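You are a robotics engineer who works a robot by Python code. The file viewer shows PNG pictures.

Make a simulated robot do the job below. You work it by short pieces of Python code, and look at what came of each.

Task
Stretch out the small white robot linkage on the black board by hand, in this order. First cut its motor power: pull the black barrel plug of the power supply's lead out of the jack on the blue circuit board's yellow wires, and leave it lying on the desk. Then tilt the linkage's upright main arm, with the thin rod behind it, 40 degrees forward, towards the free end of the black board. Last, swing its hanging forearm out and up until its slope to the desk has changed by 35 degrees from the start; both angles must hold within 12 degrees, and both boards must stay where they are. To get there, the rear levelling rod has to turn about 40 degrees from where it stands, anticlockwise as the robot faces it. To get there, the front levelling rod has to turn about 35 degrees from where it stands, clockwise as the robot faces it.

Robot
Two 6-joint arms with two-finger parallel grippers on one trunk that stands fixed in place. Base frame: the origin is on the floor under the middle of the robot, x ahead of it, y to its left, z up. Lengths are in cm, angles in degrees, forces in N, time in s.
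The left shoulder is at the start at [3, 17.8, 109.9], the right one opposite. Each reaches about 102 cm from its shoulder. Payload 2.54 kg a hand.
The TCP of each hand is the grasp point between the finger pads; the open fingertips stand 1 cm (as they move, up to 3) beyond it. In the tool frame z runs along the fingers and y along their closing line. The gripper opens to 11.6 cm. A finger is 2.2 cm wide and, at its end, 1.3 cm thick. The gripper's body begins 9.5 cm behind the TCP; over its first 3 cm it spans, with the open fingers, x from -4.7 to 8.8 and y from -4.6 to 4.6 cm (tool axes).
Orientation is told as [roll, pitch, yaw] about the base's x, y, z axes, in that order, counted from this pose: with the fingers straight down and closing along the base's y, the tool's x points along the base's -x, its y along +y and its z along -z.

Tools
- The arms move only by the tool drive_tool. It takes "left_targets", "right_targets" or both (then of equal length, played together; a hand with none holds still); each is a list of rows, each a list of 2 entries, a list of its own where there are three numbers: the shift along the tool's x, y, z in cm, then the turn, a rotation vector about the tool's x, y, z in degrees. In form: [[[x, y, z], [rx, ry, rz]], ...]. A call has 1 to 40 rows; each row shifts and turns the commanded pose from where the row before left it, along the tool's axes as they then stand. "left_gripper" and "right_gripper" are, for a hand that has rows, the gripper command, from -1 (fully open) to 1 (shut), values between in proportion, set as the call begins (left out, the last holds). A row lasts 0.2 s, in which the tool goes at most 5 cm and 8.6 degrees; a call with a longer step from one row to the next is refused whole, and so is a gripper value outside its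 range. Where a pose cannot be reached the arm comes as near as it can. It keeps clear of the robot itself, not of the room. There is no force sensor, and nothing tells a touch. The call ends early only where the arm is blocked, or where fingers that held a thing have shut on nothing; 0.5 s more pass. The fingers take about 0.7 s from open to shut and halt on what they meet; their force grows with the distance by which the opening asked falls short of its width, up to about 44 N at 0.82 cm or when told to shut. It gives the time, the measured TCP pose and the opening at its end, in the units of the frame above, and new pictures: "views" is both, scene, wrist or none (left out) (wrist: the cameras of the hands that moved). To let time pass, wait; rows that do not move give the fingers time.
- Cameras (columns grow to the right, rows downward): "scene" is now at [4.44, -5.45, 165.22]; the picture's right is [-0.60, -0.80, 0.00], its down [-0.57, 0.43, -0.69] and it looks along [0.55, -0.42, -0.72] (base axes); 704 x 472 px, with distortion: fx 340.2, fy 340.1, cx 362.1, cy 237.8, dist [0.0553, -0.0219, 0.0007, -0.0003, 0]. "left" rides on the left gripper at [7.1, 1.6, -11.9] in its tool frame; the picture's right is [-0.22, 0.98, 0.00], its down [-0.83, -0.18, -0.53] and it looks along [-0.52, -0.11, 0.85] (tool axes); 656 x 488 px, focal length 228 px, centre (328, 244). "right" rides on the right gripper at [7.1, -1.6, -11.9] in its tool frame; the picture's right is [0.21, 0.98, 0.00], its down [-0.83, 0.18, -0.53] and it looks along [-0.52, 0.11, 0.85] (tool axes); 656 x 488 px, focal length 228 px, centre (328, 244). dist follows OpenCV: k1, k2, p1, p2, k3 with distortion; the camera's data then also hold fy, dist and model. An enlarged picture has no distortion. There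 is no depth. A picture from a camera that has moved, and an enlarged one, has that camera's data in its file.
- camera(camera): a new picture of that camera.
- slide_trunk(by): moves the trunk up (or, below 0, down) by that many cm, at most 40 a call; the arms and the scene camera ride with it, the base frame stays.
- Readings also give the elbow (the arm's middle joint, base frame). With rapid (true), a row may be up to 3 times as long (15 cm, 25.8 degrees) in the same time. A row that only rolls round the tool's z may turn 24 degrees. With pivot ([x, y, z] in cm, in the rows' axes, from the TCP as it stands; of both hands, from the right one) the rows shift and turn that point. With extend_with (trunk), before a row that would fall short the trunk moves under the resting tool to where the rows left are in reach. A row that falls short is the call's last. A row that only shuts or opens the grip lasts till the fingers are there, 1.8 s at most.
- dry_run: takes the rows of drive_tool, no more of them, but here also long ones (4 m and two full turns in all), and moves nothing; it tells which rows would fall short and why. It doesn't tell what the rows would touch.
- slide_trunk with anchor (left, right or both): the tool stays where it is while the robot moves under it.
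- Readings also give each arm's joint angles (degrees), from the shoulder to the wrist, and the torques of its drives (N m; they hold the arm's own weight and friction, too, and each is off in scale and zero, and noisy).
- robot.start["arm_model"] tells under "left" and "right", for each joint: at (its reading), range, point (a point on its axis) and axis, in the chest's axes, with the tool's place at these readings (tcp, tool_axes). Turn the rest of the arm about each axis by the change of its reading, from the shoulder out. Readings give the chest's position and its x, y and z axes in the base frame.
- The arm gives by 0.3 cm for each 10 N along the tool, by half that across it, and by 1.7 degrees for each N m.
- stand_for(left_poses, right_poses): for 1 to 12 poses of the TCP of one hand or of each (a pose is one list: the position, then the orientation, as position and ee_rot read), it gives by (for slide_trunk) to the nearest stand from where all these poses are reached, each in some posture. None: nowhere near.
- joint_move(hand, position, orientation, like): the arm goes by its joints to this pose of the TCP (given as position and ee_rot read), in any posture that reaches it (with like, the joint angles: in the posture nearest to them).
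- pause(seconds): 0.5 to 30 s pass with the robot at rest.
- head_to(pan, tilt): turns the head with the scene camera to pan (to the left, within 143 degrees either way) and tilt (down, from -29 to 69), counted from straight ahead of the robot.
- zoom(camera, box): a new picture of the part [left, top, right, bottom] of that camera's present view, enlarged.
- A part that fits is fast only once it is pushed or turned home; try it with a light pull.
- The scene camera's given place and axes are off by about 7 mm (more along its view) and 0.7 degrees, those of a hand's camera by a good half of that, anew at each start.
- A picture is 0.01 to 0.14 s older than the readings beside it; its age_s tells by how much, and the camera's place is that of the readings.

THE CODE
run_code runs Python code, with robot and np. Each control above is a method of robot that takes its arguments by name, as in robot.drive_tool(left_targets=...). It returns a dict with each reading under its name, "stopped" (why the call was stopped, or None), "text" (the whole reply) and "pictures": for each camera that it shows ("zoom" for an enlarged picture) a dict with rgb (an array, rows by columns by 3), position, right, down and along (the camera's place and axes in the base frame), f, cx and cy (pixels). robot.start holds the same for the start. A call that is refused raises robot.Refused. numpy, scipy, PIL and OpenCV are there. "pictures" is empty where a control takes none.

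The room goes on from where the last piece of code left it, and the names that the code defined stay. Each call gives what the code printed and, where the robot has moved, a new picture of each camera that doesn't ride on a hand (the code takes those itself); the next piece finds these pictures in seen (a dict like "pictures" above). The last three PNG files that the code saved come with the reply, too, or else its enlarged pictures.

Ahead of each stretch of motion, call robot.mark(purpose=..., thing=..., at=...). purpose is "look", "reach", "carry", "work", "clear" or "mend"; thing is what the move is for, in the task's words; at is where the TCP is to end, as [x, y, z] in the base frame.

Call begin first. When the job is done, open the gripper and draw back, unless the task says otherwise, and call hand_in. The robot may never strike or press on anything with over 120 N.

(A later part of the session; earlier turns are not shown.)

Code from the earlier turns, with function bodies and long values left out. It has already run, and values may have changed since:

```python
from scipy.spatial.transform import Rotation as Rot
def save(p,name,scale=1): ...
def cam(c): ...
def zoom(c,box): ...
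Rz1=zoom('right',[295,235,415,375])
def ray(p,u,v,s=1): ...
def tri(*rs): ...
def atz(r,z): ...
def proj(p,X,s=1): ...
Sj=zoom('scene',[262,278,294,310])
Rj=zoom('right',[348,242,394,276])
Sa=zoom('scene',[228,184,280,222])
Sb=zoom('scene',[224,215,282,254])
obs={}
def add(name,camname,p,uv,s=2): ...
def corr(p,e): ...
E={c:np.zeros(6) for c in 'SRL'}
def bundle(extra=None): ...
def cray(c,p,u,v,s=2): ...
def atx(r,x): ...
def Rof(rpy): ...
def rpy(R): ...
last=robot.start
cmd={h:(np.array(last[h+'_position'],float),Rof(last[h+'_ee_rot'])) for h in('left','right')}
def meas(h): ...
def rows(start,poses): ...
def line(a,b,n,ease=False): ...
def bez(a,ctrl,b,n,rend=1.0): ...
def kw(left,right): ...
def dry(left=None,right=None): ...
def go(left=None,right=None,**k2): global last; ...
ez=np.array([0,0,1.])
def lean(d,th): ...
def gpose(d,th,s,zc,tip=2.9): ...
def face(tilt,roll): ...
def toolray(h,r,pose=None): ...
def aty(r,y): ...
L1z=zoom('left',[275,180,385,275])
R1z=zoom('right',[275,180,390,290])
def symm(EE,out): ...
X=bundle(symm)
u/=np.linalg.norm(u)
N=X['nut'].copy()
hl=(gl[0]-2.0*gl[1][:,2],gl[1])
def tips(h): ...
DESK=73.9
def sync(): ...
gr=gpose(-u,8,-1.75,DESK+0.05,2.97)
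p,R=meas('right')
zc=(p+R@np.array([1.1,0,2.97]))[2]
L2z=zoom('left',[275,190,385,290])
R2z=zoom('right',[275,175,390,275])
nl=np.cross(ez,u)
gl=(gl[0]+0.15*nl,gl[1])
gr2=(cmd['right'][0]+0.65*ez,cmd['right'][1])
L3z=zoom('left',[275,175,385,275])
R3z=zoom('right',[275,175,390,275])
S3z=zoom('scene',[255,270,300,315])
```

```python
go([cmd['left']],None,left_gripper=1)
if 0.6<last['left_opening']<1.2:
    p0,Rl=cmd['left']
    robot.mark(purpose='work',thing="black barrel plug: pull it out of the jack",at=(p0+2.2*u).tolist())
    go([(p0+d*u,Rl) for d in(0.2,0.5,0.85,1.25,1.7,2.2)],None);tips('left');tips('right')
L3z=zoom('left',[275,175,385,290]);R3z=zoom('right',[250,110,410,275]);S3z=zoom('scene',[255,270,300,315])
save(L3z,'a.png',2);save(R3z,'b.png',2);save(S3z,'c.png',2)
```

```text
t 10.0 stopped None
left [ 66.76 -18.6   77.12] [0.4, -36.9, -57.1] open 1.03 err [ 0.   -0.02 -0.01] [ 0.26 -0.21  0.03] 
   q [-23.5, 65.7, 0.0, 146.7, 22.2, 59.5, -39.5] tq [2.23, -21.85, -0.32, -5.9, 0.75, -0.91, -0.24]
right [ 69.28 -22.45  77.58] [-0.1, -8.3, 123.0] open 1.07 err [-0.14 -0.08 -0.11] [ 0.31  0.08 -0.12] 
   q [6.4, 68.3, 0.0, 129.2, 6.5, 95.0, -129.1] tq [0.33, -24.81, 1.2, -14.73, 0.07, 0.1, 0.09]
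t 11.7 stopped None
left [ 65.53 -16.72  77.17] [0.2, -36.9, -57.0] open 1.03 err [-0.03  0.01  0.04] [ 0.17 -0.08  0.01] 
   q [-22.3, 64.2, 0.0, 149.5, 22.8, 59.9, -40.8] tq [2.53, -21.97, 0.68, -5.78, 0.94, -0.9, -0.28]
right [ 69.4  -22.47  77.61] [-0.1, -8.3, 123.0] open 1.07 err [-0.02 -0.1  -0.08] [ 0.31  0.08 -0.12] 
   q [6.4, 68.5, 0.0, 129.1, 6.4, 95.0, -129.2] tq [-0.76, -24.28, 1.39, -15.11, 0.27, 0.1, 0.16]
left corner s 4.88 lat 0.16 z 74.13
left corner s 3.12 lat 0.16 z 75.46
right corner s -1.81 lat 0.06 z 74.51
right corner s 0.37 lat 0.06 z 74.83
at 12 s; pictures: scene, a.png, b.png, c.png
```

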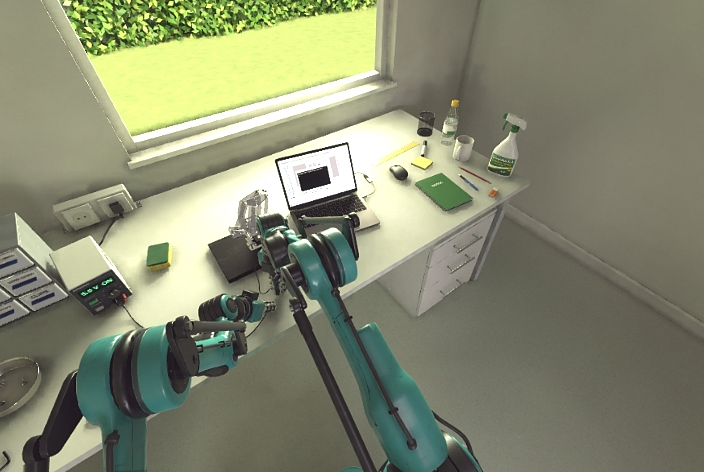

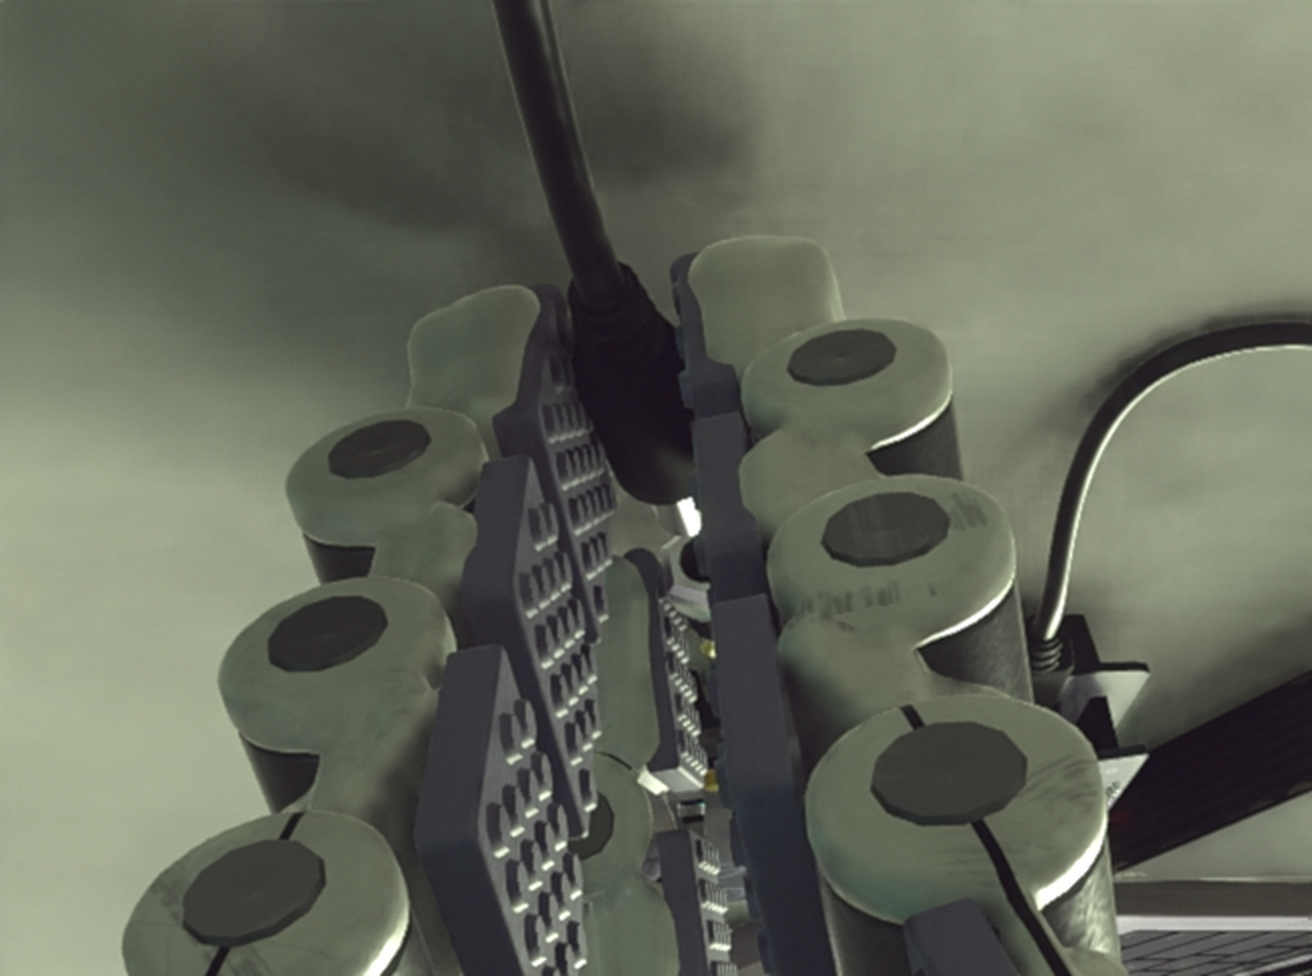

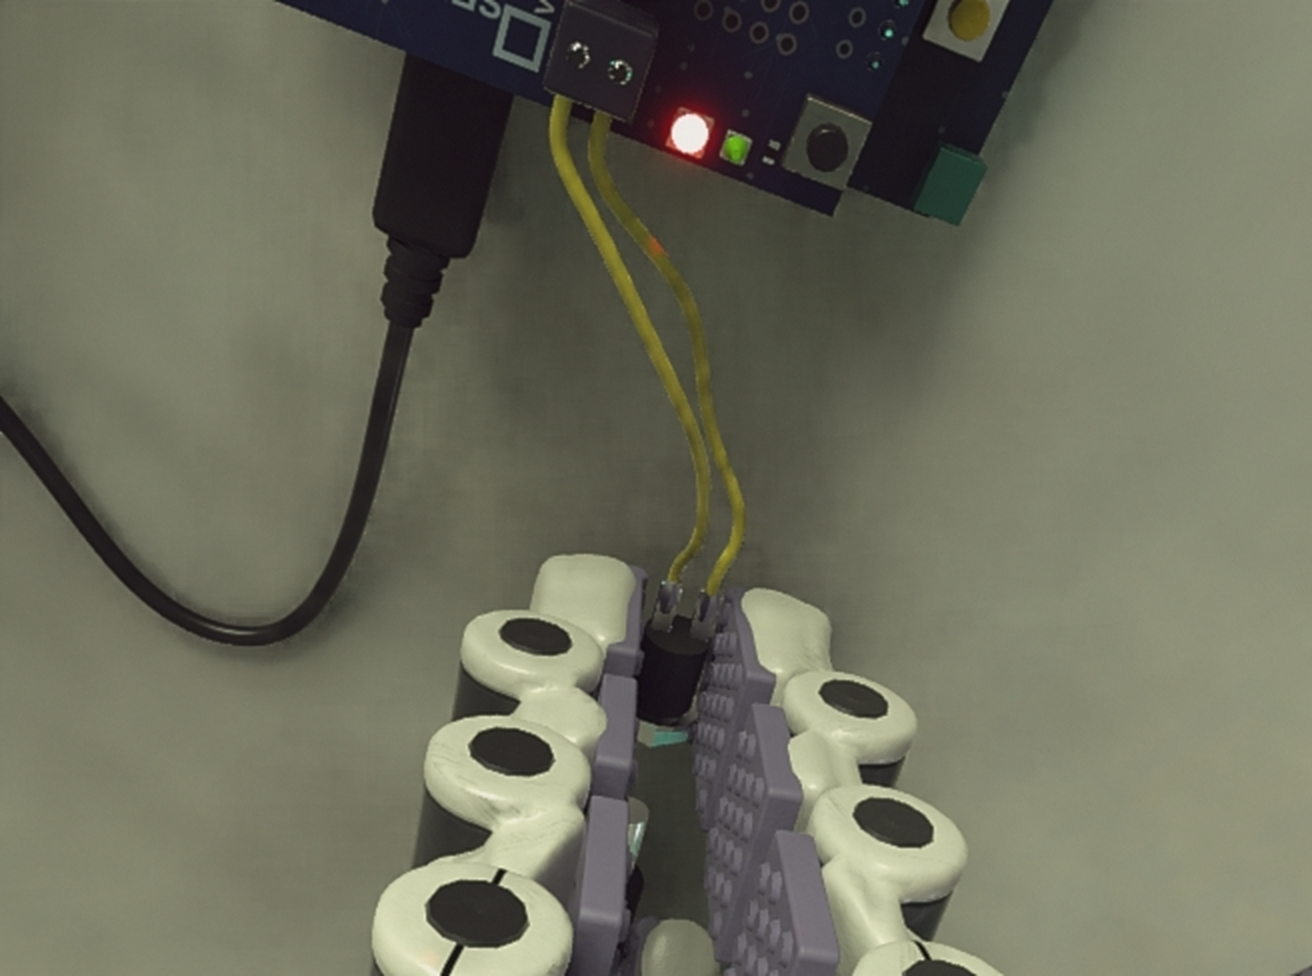

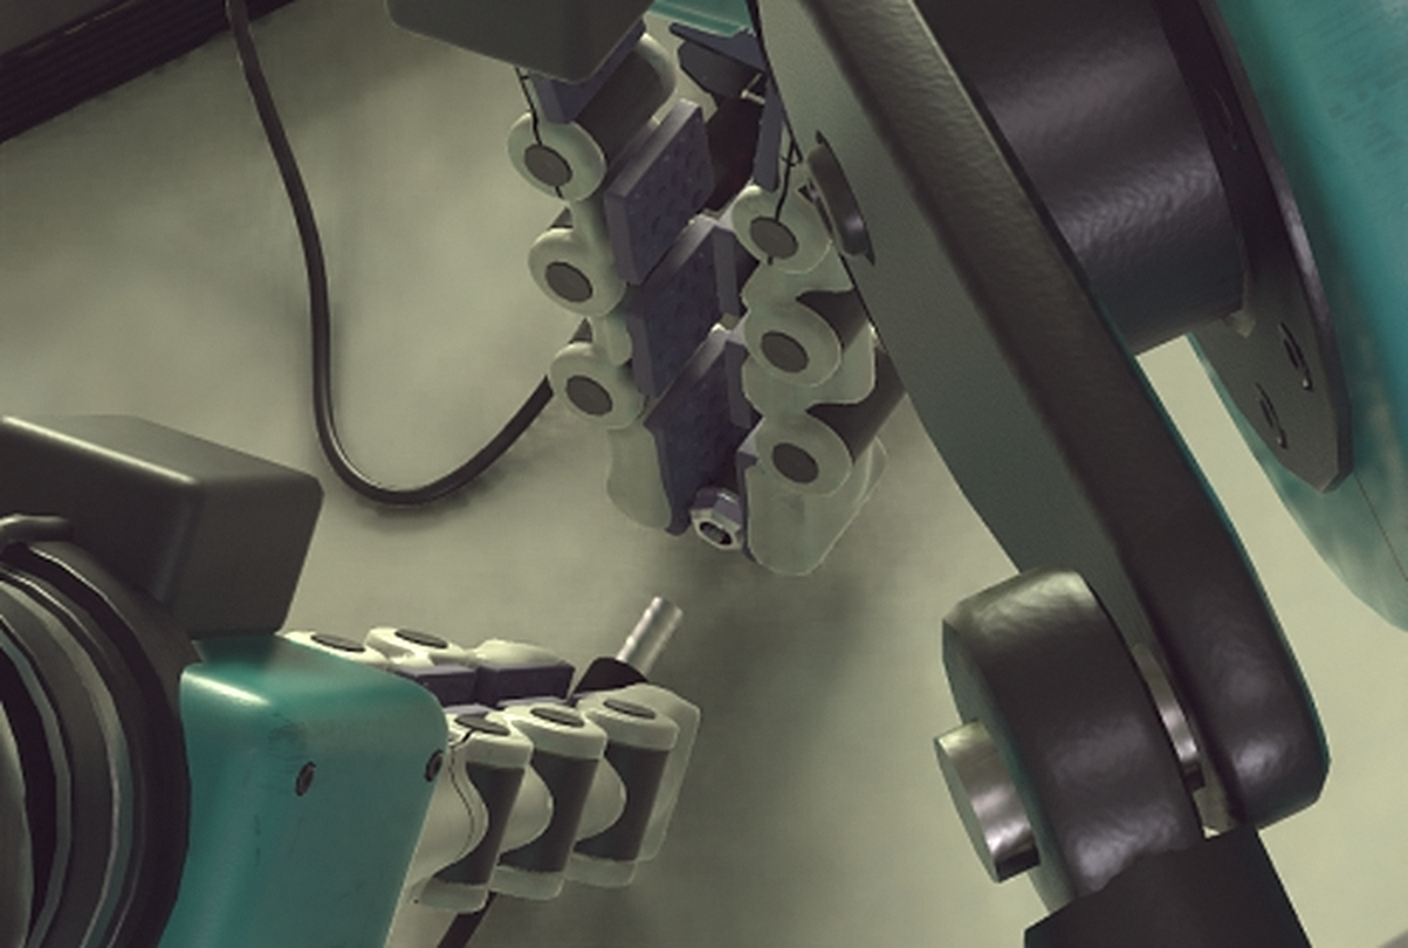

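```python
pl2=(cmd['left'][0]+np.array([0.2,2.6,-0.17]),cmd['left'][1]);pr2=(cmd['right'][0]-0.58*ez,cmd['right'][1])
robot.mark(purpose='carry',thing="black barrel plug: lay it on the desk",at=pl2[0].tolist())
go(line(cmd['left'],pl2,3,True),line(cmd['right'],pr2,3,True));tips('left');tips('right')
robot.mark(purpose='clear',thing="black barrel plug and jack",at=pl2[0].tolist())
go([cmd['left']],[cmd['right']],left_gripper=0.55,right_gripper=0.55)
L3z=zoom('left',[255,130,405,290]);R3z=zoom('right',[250,110,410,275]);S3z=zoom('scene',[250,270,300,320])
save(L3z,'a.png',1.5);save(R3z,'b.png',1.5);save(S3z,'c.png',1.5)
```

```text
t 12.9 stopped None
left [ 65.71 -14.07  76.84] [0.3, -37.0, -57.0] open 1.03 err [-0.05  0.06 -0.12] [ 0.13 -0.2   0.07] 
   q [-19.7, 64.0, 0.0, 150.9, 24.3, 61.0, -43.5] tq [2.24, -21.06, -0.66, -5.51, 0.55, -0.65, -0.3]
right [ 69.21 -22.6   77.02] [-0.1, -8.3, 123.1] open 1.07 err [-0.21 -0.23 -0.09] [ 0.31  0.08 -0.02] 
   q [6.4, 69.0, 0.0, 129.6, 6.4, 94.9, -129.2] tq [-0.9, -24.04, 1.6, -14.59, 0.38, 0.18, 0.15]
left corner s 7.00 lat -1.45 z 73.81
left corner s 5.24 lat -1.44 z 75.13
right corner s -1.81 lat 0.29 z 73.92
right corner s 0.37 lat 0.29 z 74.24
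t 13.4 stopped None
left [ 65.81 -14.05  77.03] [0.3, -37.0, -56.9] open 2.6 err [0.05 0.08 0.07] [ 0.13 -0.2   0.17] 
   q [-19.7, 63.9, 0.0, 150.8, 24.2, 61.0, -43.5] tq [0.88, -21.4, -0.22, -5.23, 0.77, -0.64, -0.15]
right [ 69.28 -22.49  77.03] [-0.1, -8.3, 123.1] open 2.62 err [-0.14 -0.12 -0.08] [ 0.31  0.08 -0.02] 
   q [6.3, 69.1, 0.0, 129.4, 6.5, 95.0, -129.1] tq [-1.14, -23.46, 1.38, -14.61, 0.18, 0.12, 0.17]
at 14 s; pictures: scene, a.png, b.png, c.png
```

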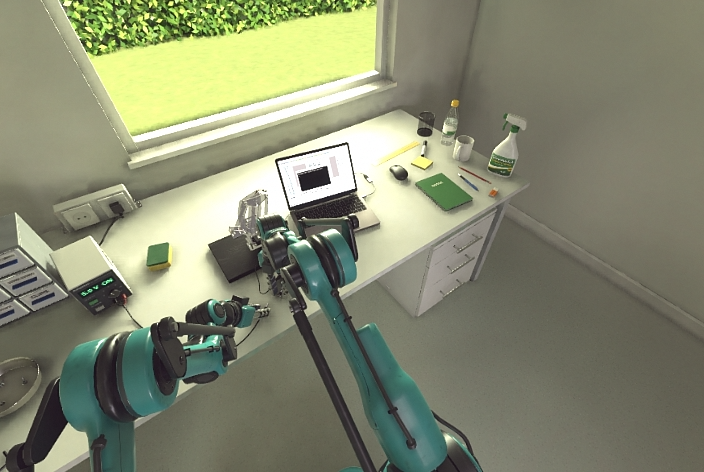

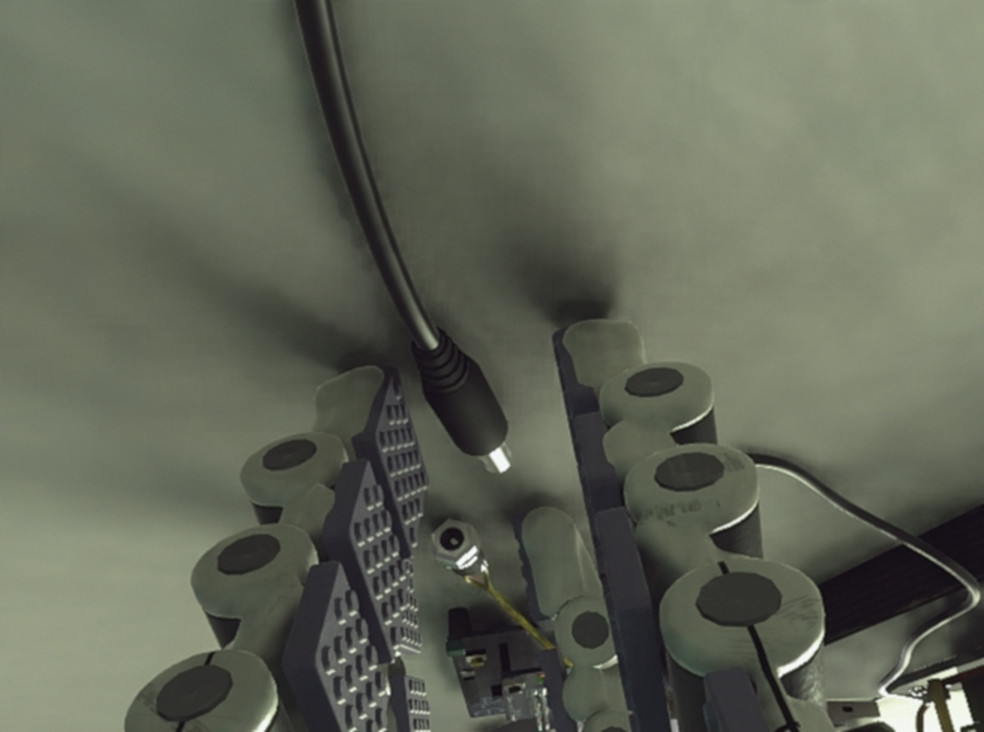

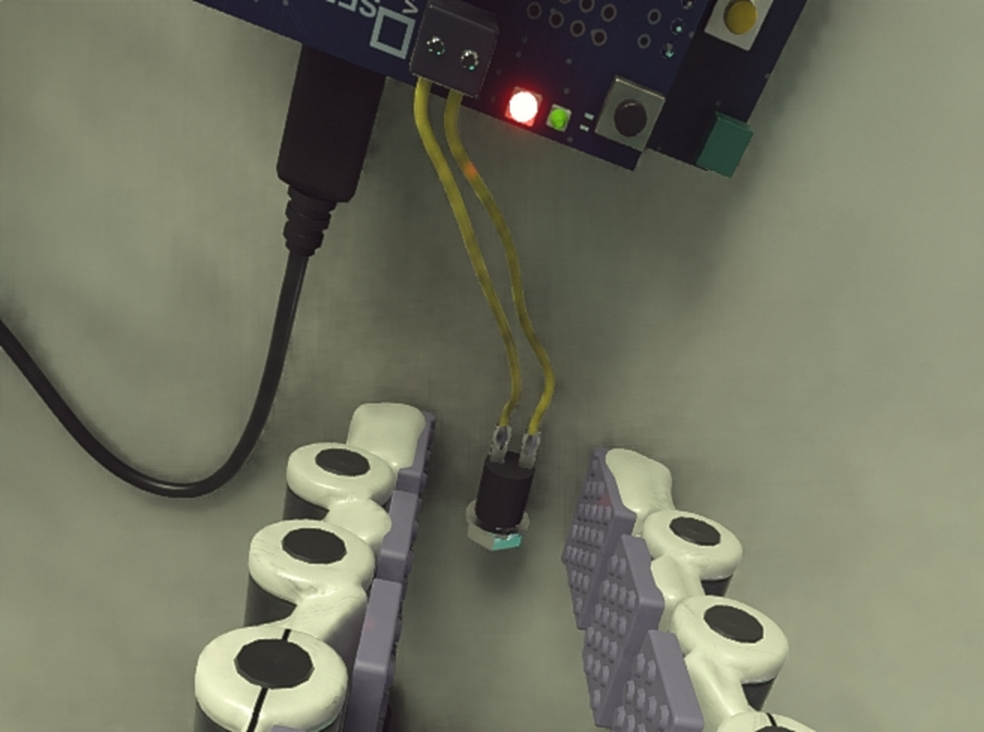

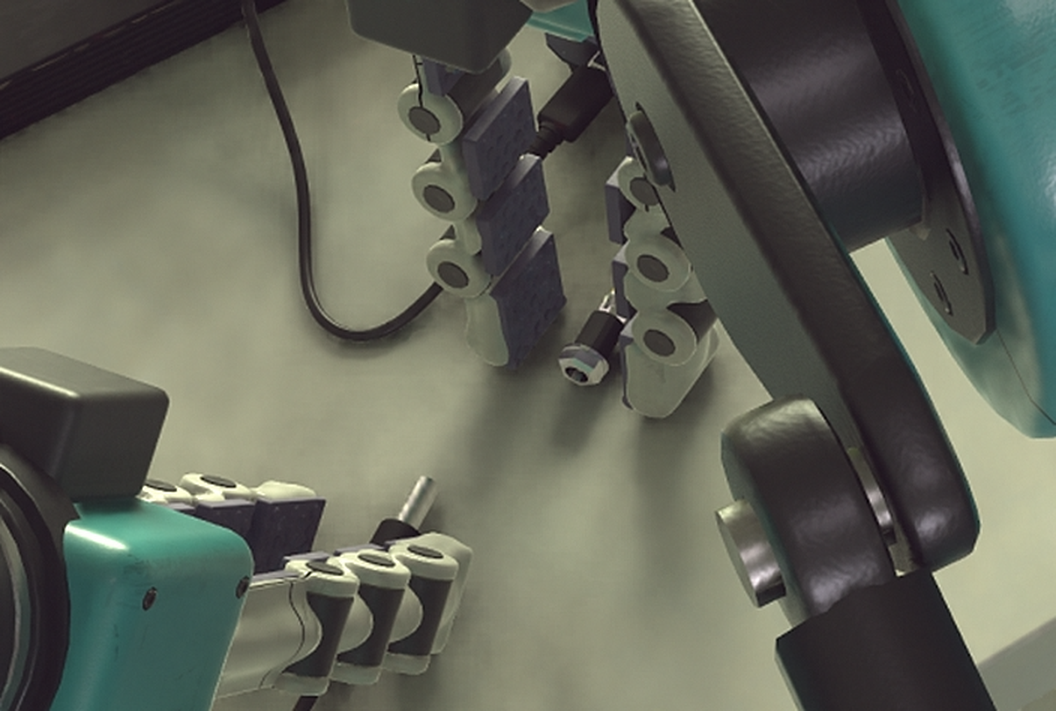

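```python
ex=np.array([1.,0,0])
def rearpose(th,low,xtip,gap=0.0,r=9.3,tilt=20):
    t=np.radians(th);d=np.array([0,np.sin(t),np.cos(t)]);n=np.array([0,np.cos(t),-np.sin(t)]);k=np.radians(tilt)
    z=np.cos(k)*ex-np.sin(k)*d;x=-n;R=np.array([x,np.cross(z,x),z]).T
    tip=np.array([xtip,low[0],low[1]])+r*d-(1.6+gap)*n
    return tip-3.0*z,R
def frontpose(ph,top,xtip,r=8.5,tilt=15):
    t=np.radians(ph);d=np.array([0,np.sin(t),-np.cos(t)]);k=np.radians(tilt)
    z=np.cos(k)*ex+np.sin(k)*d;x=np.sin(k)*ex-np.cos(k)*d;R=np.array([x,np.cross(z,x),z]).T
    tip=np.array([xtip,top[0],top[1]])+r*d
    return tip-3.0*z,R
low=X['rrod_low'][1:]
g=rearpose(-13,low,91.4,0.8);pre=(g[0]-6*g[1][:,2],g[1]);print(g[0],pre[0],rpy(pre[1]))
c0=cmd['right'][0]
PR=bez(cmd['right'],[c0+np.array([0,0,9]),pre[0]-7*pre[1][:,2]-3*ez],pre,13)
l0=cmd['left'][0];lp=(np.array([68.,12,93]),cmd['left'][1])
PL=bez(cmd['left'],[l0+np.array([-1,2,9]),lp[0]+np.array([-2,-10,0])],lp,13)
more=[g]+[rearpose(t,low,91.4) for t in(-3,7,17,27)]+[frontpose(32,(-17.2,95.3),88)]+[frontpose(p,(-17.2,95.3),91) for p in(32,44,56,67)]
dry(PL,PR);dry(None,PR+more)
for p,R in PR: print(p+3*R[:,2], p+R@np.array([8.8,0,-9.5]), p-24.5*R[:,2])
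```

```text
[ 88.58 -34.01  93.69] [ 82.94 -34.47  95.69] [-70. -13.  90.]
left_targets 13 max step 2.7 cm 0.0 deg
right_targets 13 max step 2.5 cm 6.3 deg
every row is in reach
right_targets 23 max step 14.5 cm 37.5 deg
every row is in reach
[ 69.59 -22.13  76.22] [ 73.8  -31.54  87.52] [ 69.05 -26.27 103.4 ]
[ 70.23 -22.64  78.3 ] [ 72.88 -32.6   89.59] [ 67.03 -27.56 105.17]
[ 71.07 -23.47  80.36] [ 72.16 -33.91  91.48] [ 65.21 -29.01 106.65]
[ 72.1  -24.56  82.38] [ 71.61 -35.37  93.18] [ 63.61 -30.54 107.84]
[ 73.29 -25.83  84.33] [ 71.25 -36.92  94.66] [ 62.24 -32.08 108.73]
[ 74.61 -27.22  86.2 ] [ 71.05 -38.47  95.91] [ 61.09 -33.56 109.29]
[ 76.05 -28.65  87.95] [ 71.02 -39.97  96.91] [ 60.18 -34.9  109.52]
[ 77.57 -30.06  89.56] [ 71.16 -41.34  97.64] [ 59.52 -36.04 109.42]
[ 79.17 -31.37  91.01] [ 71.45 -42.5   98.09] [ 59.11 -36.9  108.99]
[ 80.8  -32.52  92.27] [ 71.89 -43.4   98.25] [ 58.94 -37.43 108.21]
[ 82.46 -33.42  93.32] [ 72.47 -43.95  98.11] [ 59.02 -37.55 107.1 ]
[ 84.12 -34.02  94.14] [ 73.18 -44.1   97.66] [ 59.35 -37.22 105.64]
[ 85.76 -34.24  94.69] [ 74.02 -43.77  96.88] [ 59.92 -36.35 103.85]
at 14 s; pictures: scene
```

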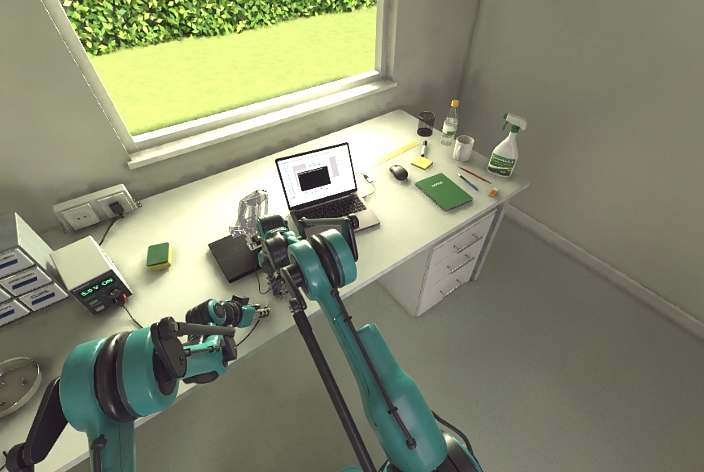

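```python
robot.mark(purpose='reach',thing="rear levelling rod behind the main arm",at=g[0].tolist())
go(PL,PR)
L4=cam('left');R4=cam('right')
def boxof(p,P,m=4):
    uv=np.array([proj(p,q) for q in P]);h,w=p['rgb'].shape[:2]
    return [max(0,uv[:,0].min()-m),max(0,uv[:,1].min()-m),min(w,uv[:,0].max()+m),min(h,uv[:,1].max()+m)]
def zo(c,P,m=4): return zoom(c,boxof(corr(cam(c),E[c[0].upper()]),P,m))
LK=[(90,-33,97),(90,-17,97),(90,-33,81),(90,-17,81)]
L4z=zo('left',LK);R4z=zo('right',LK)
save(R4,'a.png',2);save(L4z,'b.png',2);save(R4z,'c.png',2)
```

```text
t 17.1 stopped None
left [68.1  12.3  93.07] [0.2, -36.9, -57.0] open 2.6 err [0.1  0.3  0.07] [ 0.17 -0.08  0.01] 
   q [6.8, 42.4, 0.0, 135.0, 34.0, 74.2, -68.6] tq [1.56, -19.15, -0.83, -7.15, 1.16, -0.56, -0.11]
right [ 82.76 -34.51  95.51] [-70.0, -12.9, 89.9] open 2.62 err [-0.18 -0.04 -0.18] [-0.1  0.  -0.1] 
   q [18.1, 55.9, 0.0, 142.0, 47.8, 29.4, -127.9] tq [-1.37, -22.18, 1.31, -14.81, 0.97, -1.13, 0.09]
at 17 s; pictures: scene, a.png, b.png, c.png
```

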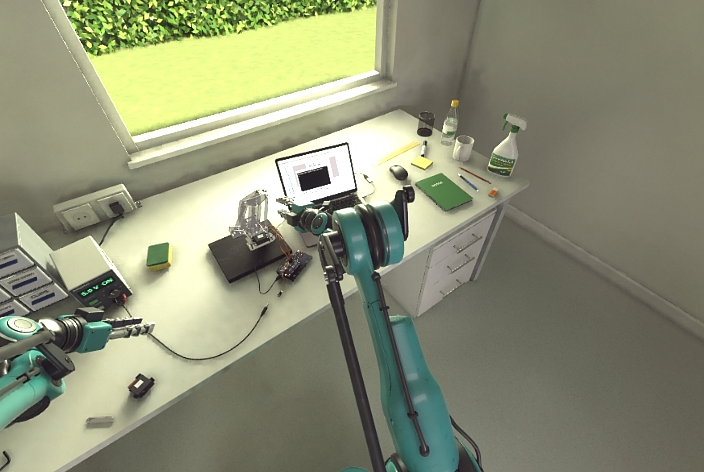

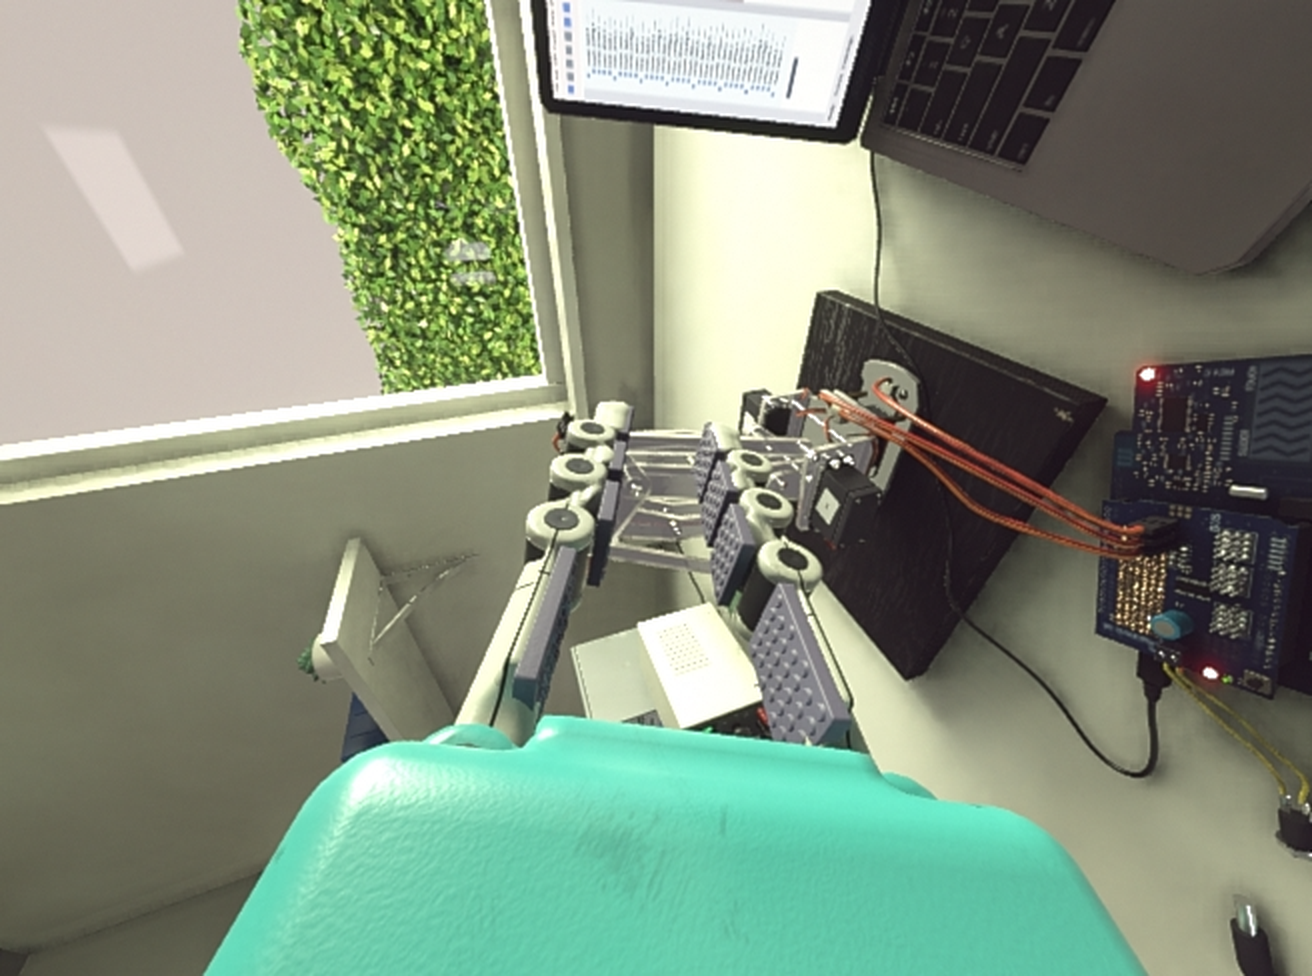

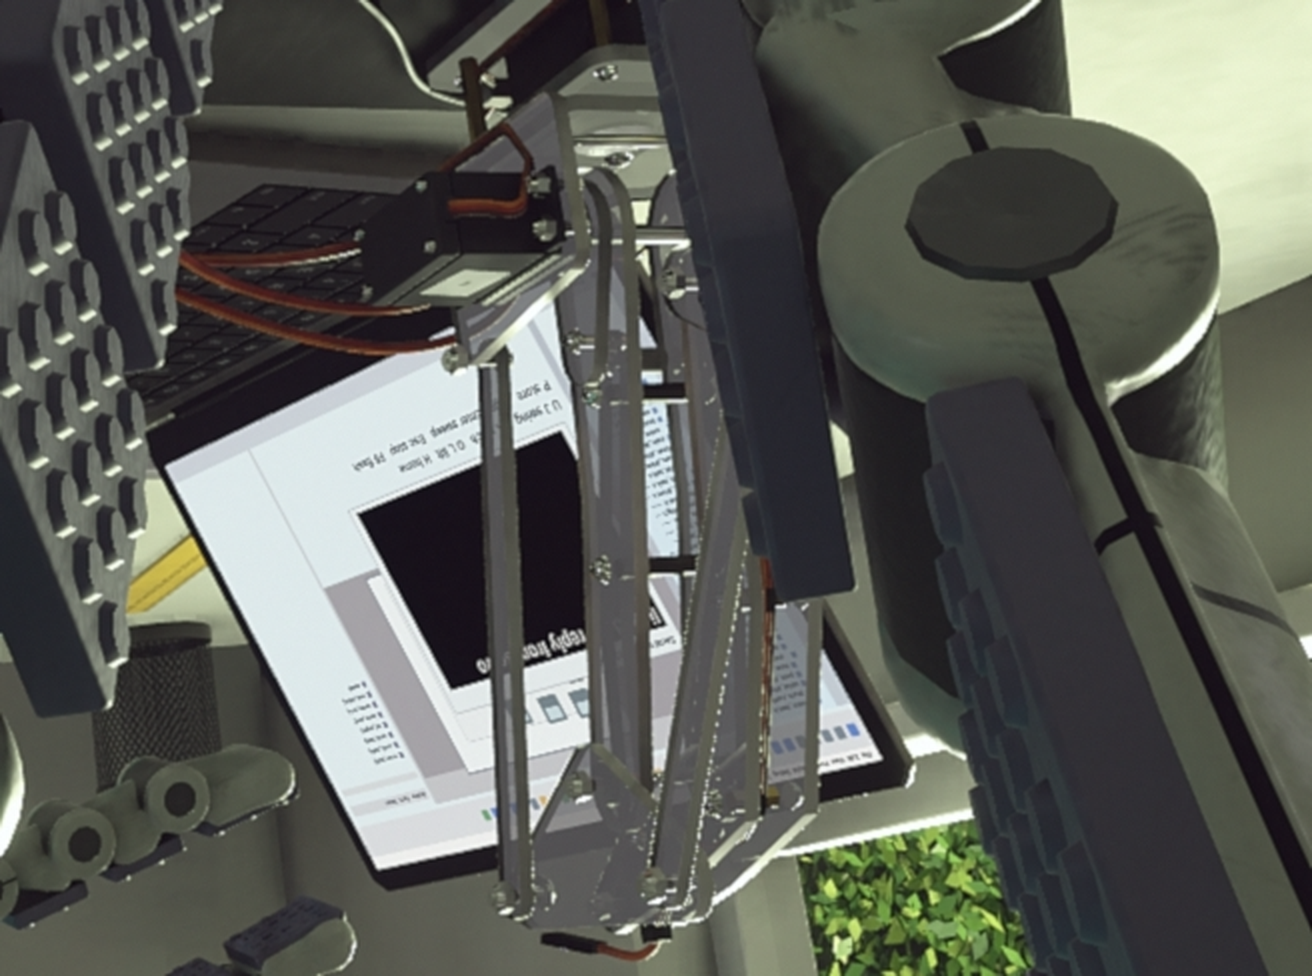

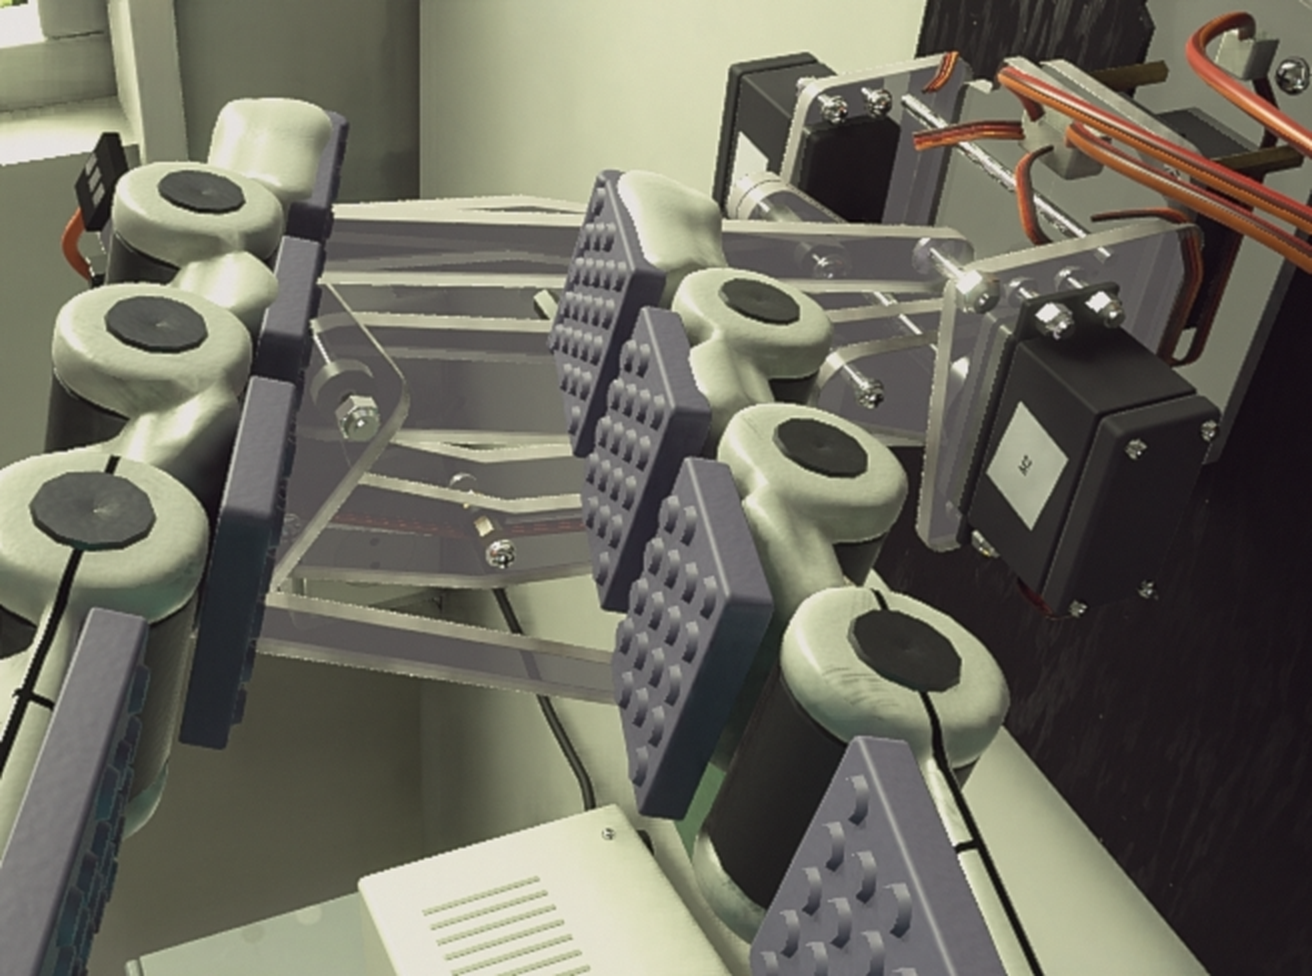

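```python
for k,uv in {'rrod_low':(980,292),'horn':(868,392),'fore_mid':(501,553),'servo_tr':(1136,447),'servo_br':(1210,430),'servo_tl':(1078,608),'servo_bl':(1147,590),'base_scr_r':(1292,76),'elbow':(359,420)}.items(): add(k,'R',R4z,uv)
for k,uv in {'rrod_low':(452,359),'horn':(576,342),'main_low':(590,391),'main_mid':(599,568),'servo_tl':(430,246),'servo_bl':(421,186),'servo_tr':(367,292),'servo_br':(359,235),'st_near':(605,73),'elbow':(575,787),'rrod_top':(502,897),'frod_top':(652,882),'wrist_piv':(672,280)}.items(): add(k,'L',L4z,uv)
for k,uv in {'elbow':(769,527),'rrod_top':(1013,325),'frod_top':(498,502)}.items(): add(k,'S',Sa,uv)
X=bundle(symm);print(E)
for k in ['rrod_low','rrod_top','elbow','frod_top','frod_low','wrist_piv','wrist_front','main_mid','main_low','horn','fore_mid','servo_tl','servo_tr','st_near','st_far','b_nl','b_fl','b_fr']: print(k,X[k],tri(*[ray(corr(p,E[c]),*uv,s) for c,p,uv,s in obs[k]])[1])
def ang(a,b): d=b-a;return np.degrees(np.arctan2(d[1],abs(d[2]))),np.hypot(d[1],d[2])
print(ang(X['rrod_low'],X['rrod_top']),ang(X['frod_top'],X['frod_low']),ang(X['elbow'],X['wrist_piv']))
print('rear rod face at low pivot',tri(cray('R',R4z,928,256),cray('S',Sb,993,275)))
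print('conn',tri(cray('R',R4z,108,135),cray('S',Sa,1010,175),cray('L',L4z,545,938)))
X0=dict(X)
S4=zoom('scene',[220,180,295,260]);S4b=zoom('scene',[200,175,330,305]);save(S4,'a.png',2)
```

```text
{'S': array([-0.3 ,  0.1 , -2.  , -0.09,  0.45, -0.26]), 'R': array([-0.16, -0.02, -1.05,  0.07, -0.2 ,  0.29]), 'L': array([-0.26, -0.17, -0.52, -0.35,  0.06,  0.07])}
rrod_low [ 88.8  -29.43  84.3 ] [0.02 0.01 0.01 0.  ]
rrod_top [ 89.42 -32.21  96.41] [0.03 0.03]
elbow [ 89.93 -28.66  94.4 ] [0.05 0.04 0.04]
frod_top [ 89.61 -25.35  96.75] [0.01 0.01]
frod_low [ 90.32 -19.28  86.86] [0.05 0.09 0.05]
wrist_piv [ 90.99 -22.58  84.49] [0.01 0.02 0.03 0.03]
wrist_front [ 91.07 -18.77  85.68] [0.01 0.03 0.03]
main_mid [ 90.81 -27.57  89.79] [0.03 0.02 0.07 0.01]
main_low [ 90.88 -26.7   85.91] [0.02 0.02 0.01 0.04]
horn [ 90.49 -26.4   84.73] [0.03 0.05 0.06 0.02 0.07]
fore_mid [ 91.54 -23.69  91.28] [0.08 0.04 0.07 0.01]
servo_tl [ 86.19 -24.46  83.02] [0.01 0.01 0.03 0.02 0.02]
servo_tr [ 86.12 -27.92  83.02] [0.01 0.03 0.01 0.03]
st_near [ 90.63 -23.2   79.34] [0.05 0.05 0.  ]
st_far [ 94.26 -23.29  79.3 ] [0.02 0.02]
b_nl [ 83.   -11.25  75.88] [0.1  0.05 0.05 0.02 0.01]
b_fl [102.69 -11.69  75.85] [0.03 0.05 0.08 0.07]
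b_fr [102.03 -34.63  75.94] [0.01 0.01]
(np.float64(-12.894411976576169), np.float64(12.416888848707277)) (np.float64(31.553864457750134), np.float64(11.6036369345613)) (np.float64(31.540152705410645), np.float64(11.62508945368029))
rear rod face at low pivot (array([ 90.01, -29.44,  84.47]), array([0.01, 0.01]))
conn (array([ 91.02, -33.3 ,  97.37]), array([0.1 , 0.13, 0.08]))
at 17 s; pictures: a.png
```

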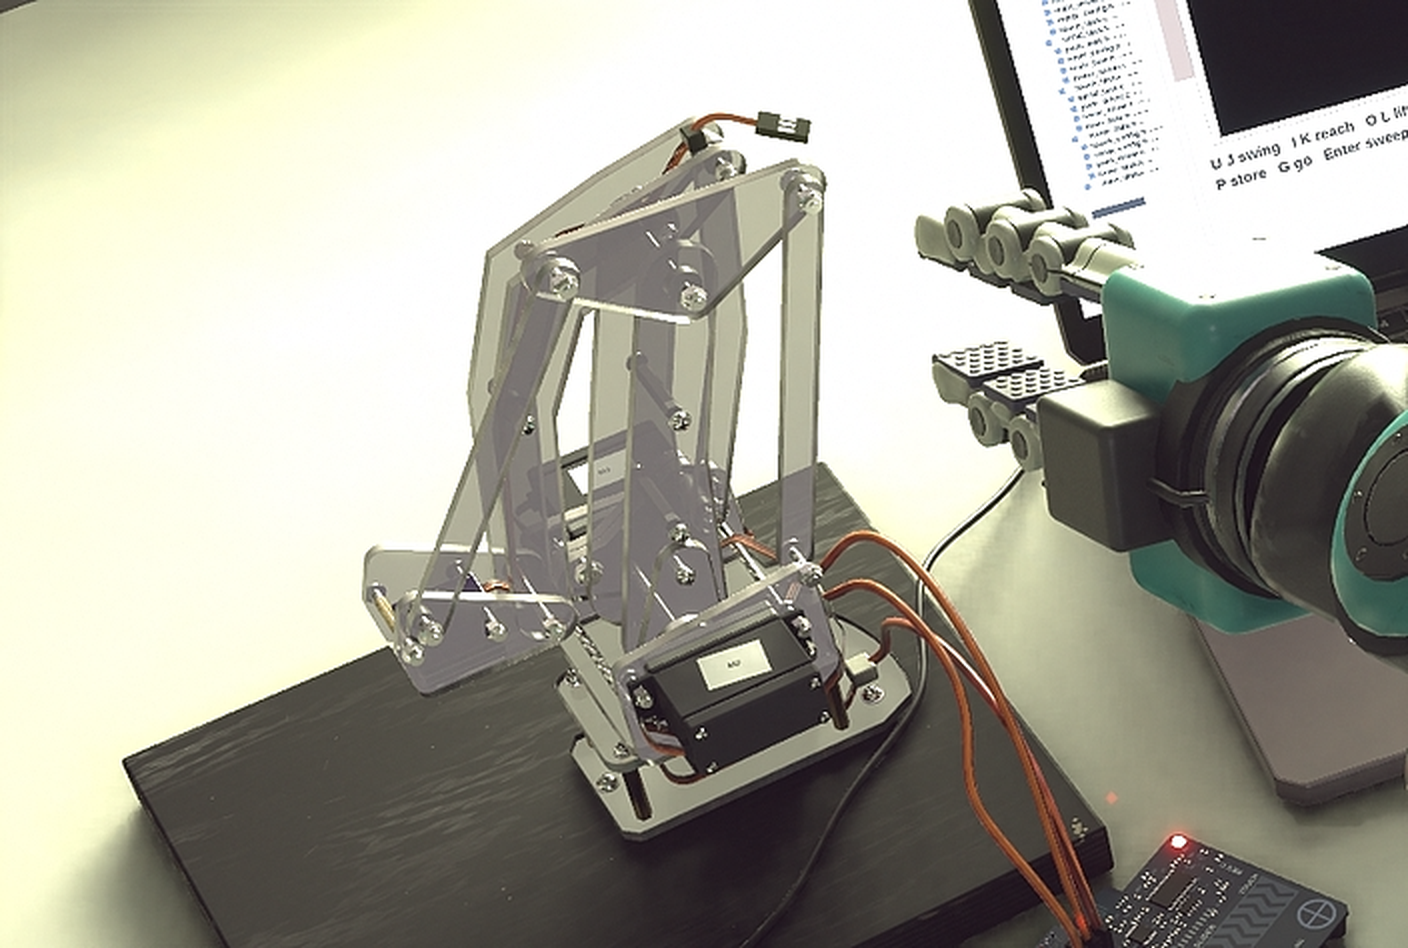

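```python
low=np.array([-29.43,84.35])
YAW=Rot.from_euler('z',-1.3,degrees=True).as_matrix();PV=np.array([90.0,-29.43,84.35])
def yawed(P): return PV+YAW@(P[0]-PV),YAW@P[1]
def rp(th,gap=0.0,xt=91.3): return yawed(rearpose(th,low,xt,gap,r=9.1))
g=rp(-12.9,0.55)
robot.mark(purpose='reach',thing="rear levelling rod behind the main arm",at=g[0].tolist())
go(None,line(cmd['right'],g,5,True),right_gripper=1)
L5z=zo('left',LK);S5=zoom('scene',[220,180,295,260])
save(S5,'a.png',2);save(L5z,'b.png',1.5)
```

```text
t 18.6 stopped None
left [68.13 12.21 92.9 ] [0.1, -36.9, -56.9] open 2.6 err [ 0.13  0.21 -0.1 ] [ 0.13 -0.01  0.05] 
   q [6.8, 42.5, 0.0, 135.0, 34.0, 74.2, -68.6] tq [1.38, -19.56, 0.01, -6.5, 1.36, -0.47, -0.14]
right [ 88.19 -33.74  93.61] [-70.0, -12.9, 88.8] open 0.0 err [-0.19  0.01 -0.13] [ 0.  -0.   0.1] 
   q [15.7, 63.2, 0.0, 136.2, 43.2, 26.8, -122.8] tq [-1.32, -23.61, 1.38, -16.06, 0.66, -1.32, 0.1]
at 19 s; pictures: scene, a.png, b.png
```

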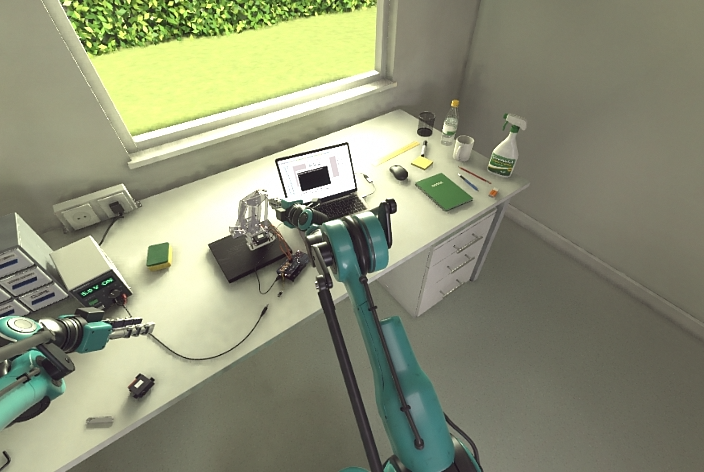

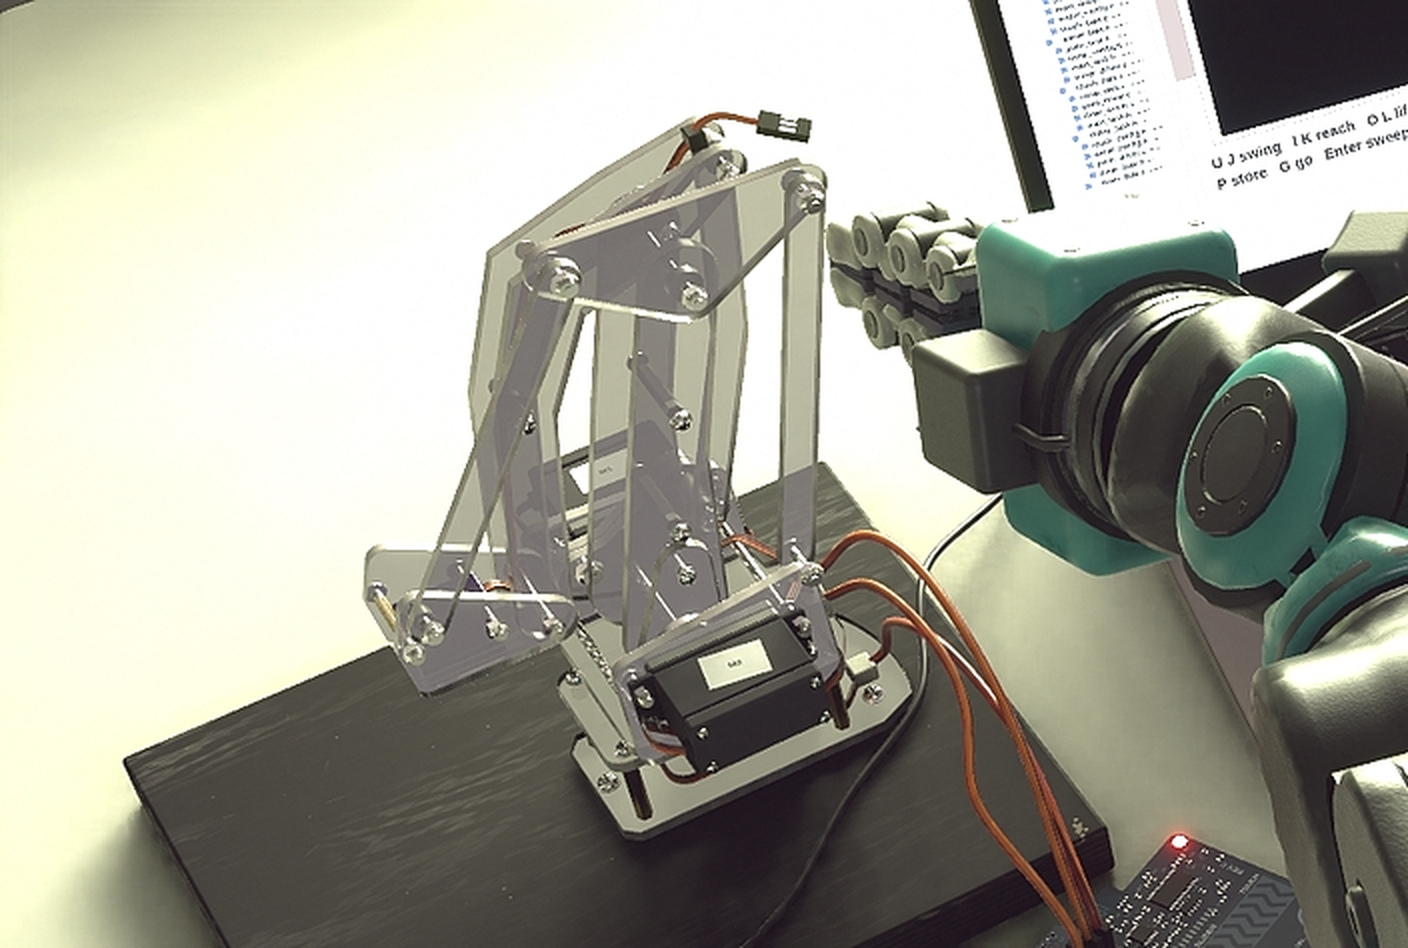

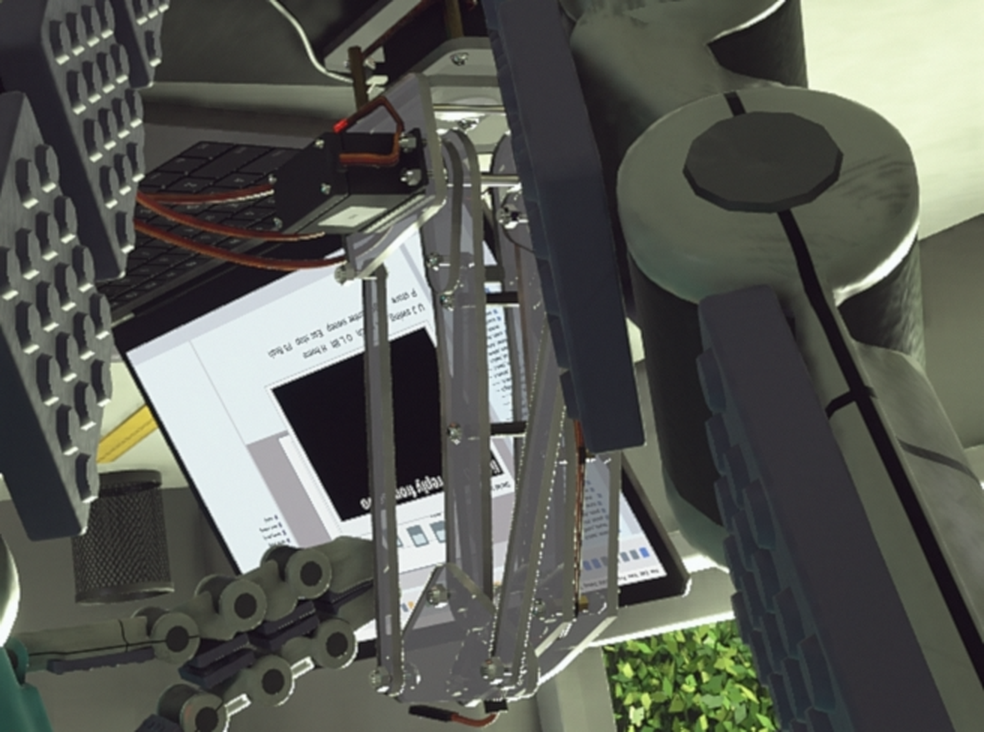

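```python
robot.mark(purpose='work',thing="main arm: tilt it forward by the rear levelling rod",at=rp(27.1)[0].tolist())
go(None,[rp(-12.9,0.1,91.4),rp(-11,0,91.4),rp(-8,0,91.4),rp(-5,0,91.4)])
L6z=zo('left',LK);S6=zoom('scene',[220,180,295,260])
save(S6,'a.png',2);save(L6z,'b.png',1.5)
```

```text
t 19.9 stopped None
left [68.13 12.21 92.89] [0.1, -36.9, -56.9] open 2.6 err [ 0.13  0.21 -0.11] [ 0.13 -0.01  0.05] 
   q [6.8, 42.5, 0.0, 135.0, 34.0, 74.3, -68.6] tq [1.74, -18.47, 0.29, -7.11, 1.34, -0.5, -0.22]
right [ 88.45 -32.02  94.39] [-70.1, -5.2, 88.6] open 0.0 err [-0.08 -0.15  0.09] [ 0.2  -0.1  -0.11] 
   q [13.0, 61.6, 0.0, 136.4, 33.3, 23.6, -120.2] tq [-3.35, -24.48, 1.63, -16.53, 0.64, -1.46, 0.13]
at 20 s; pictures: scene, a.png, b.png
```

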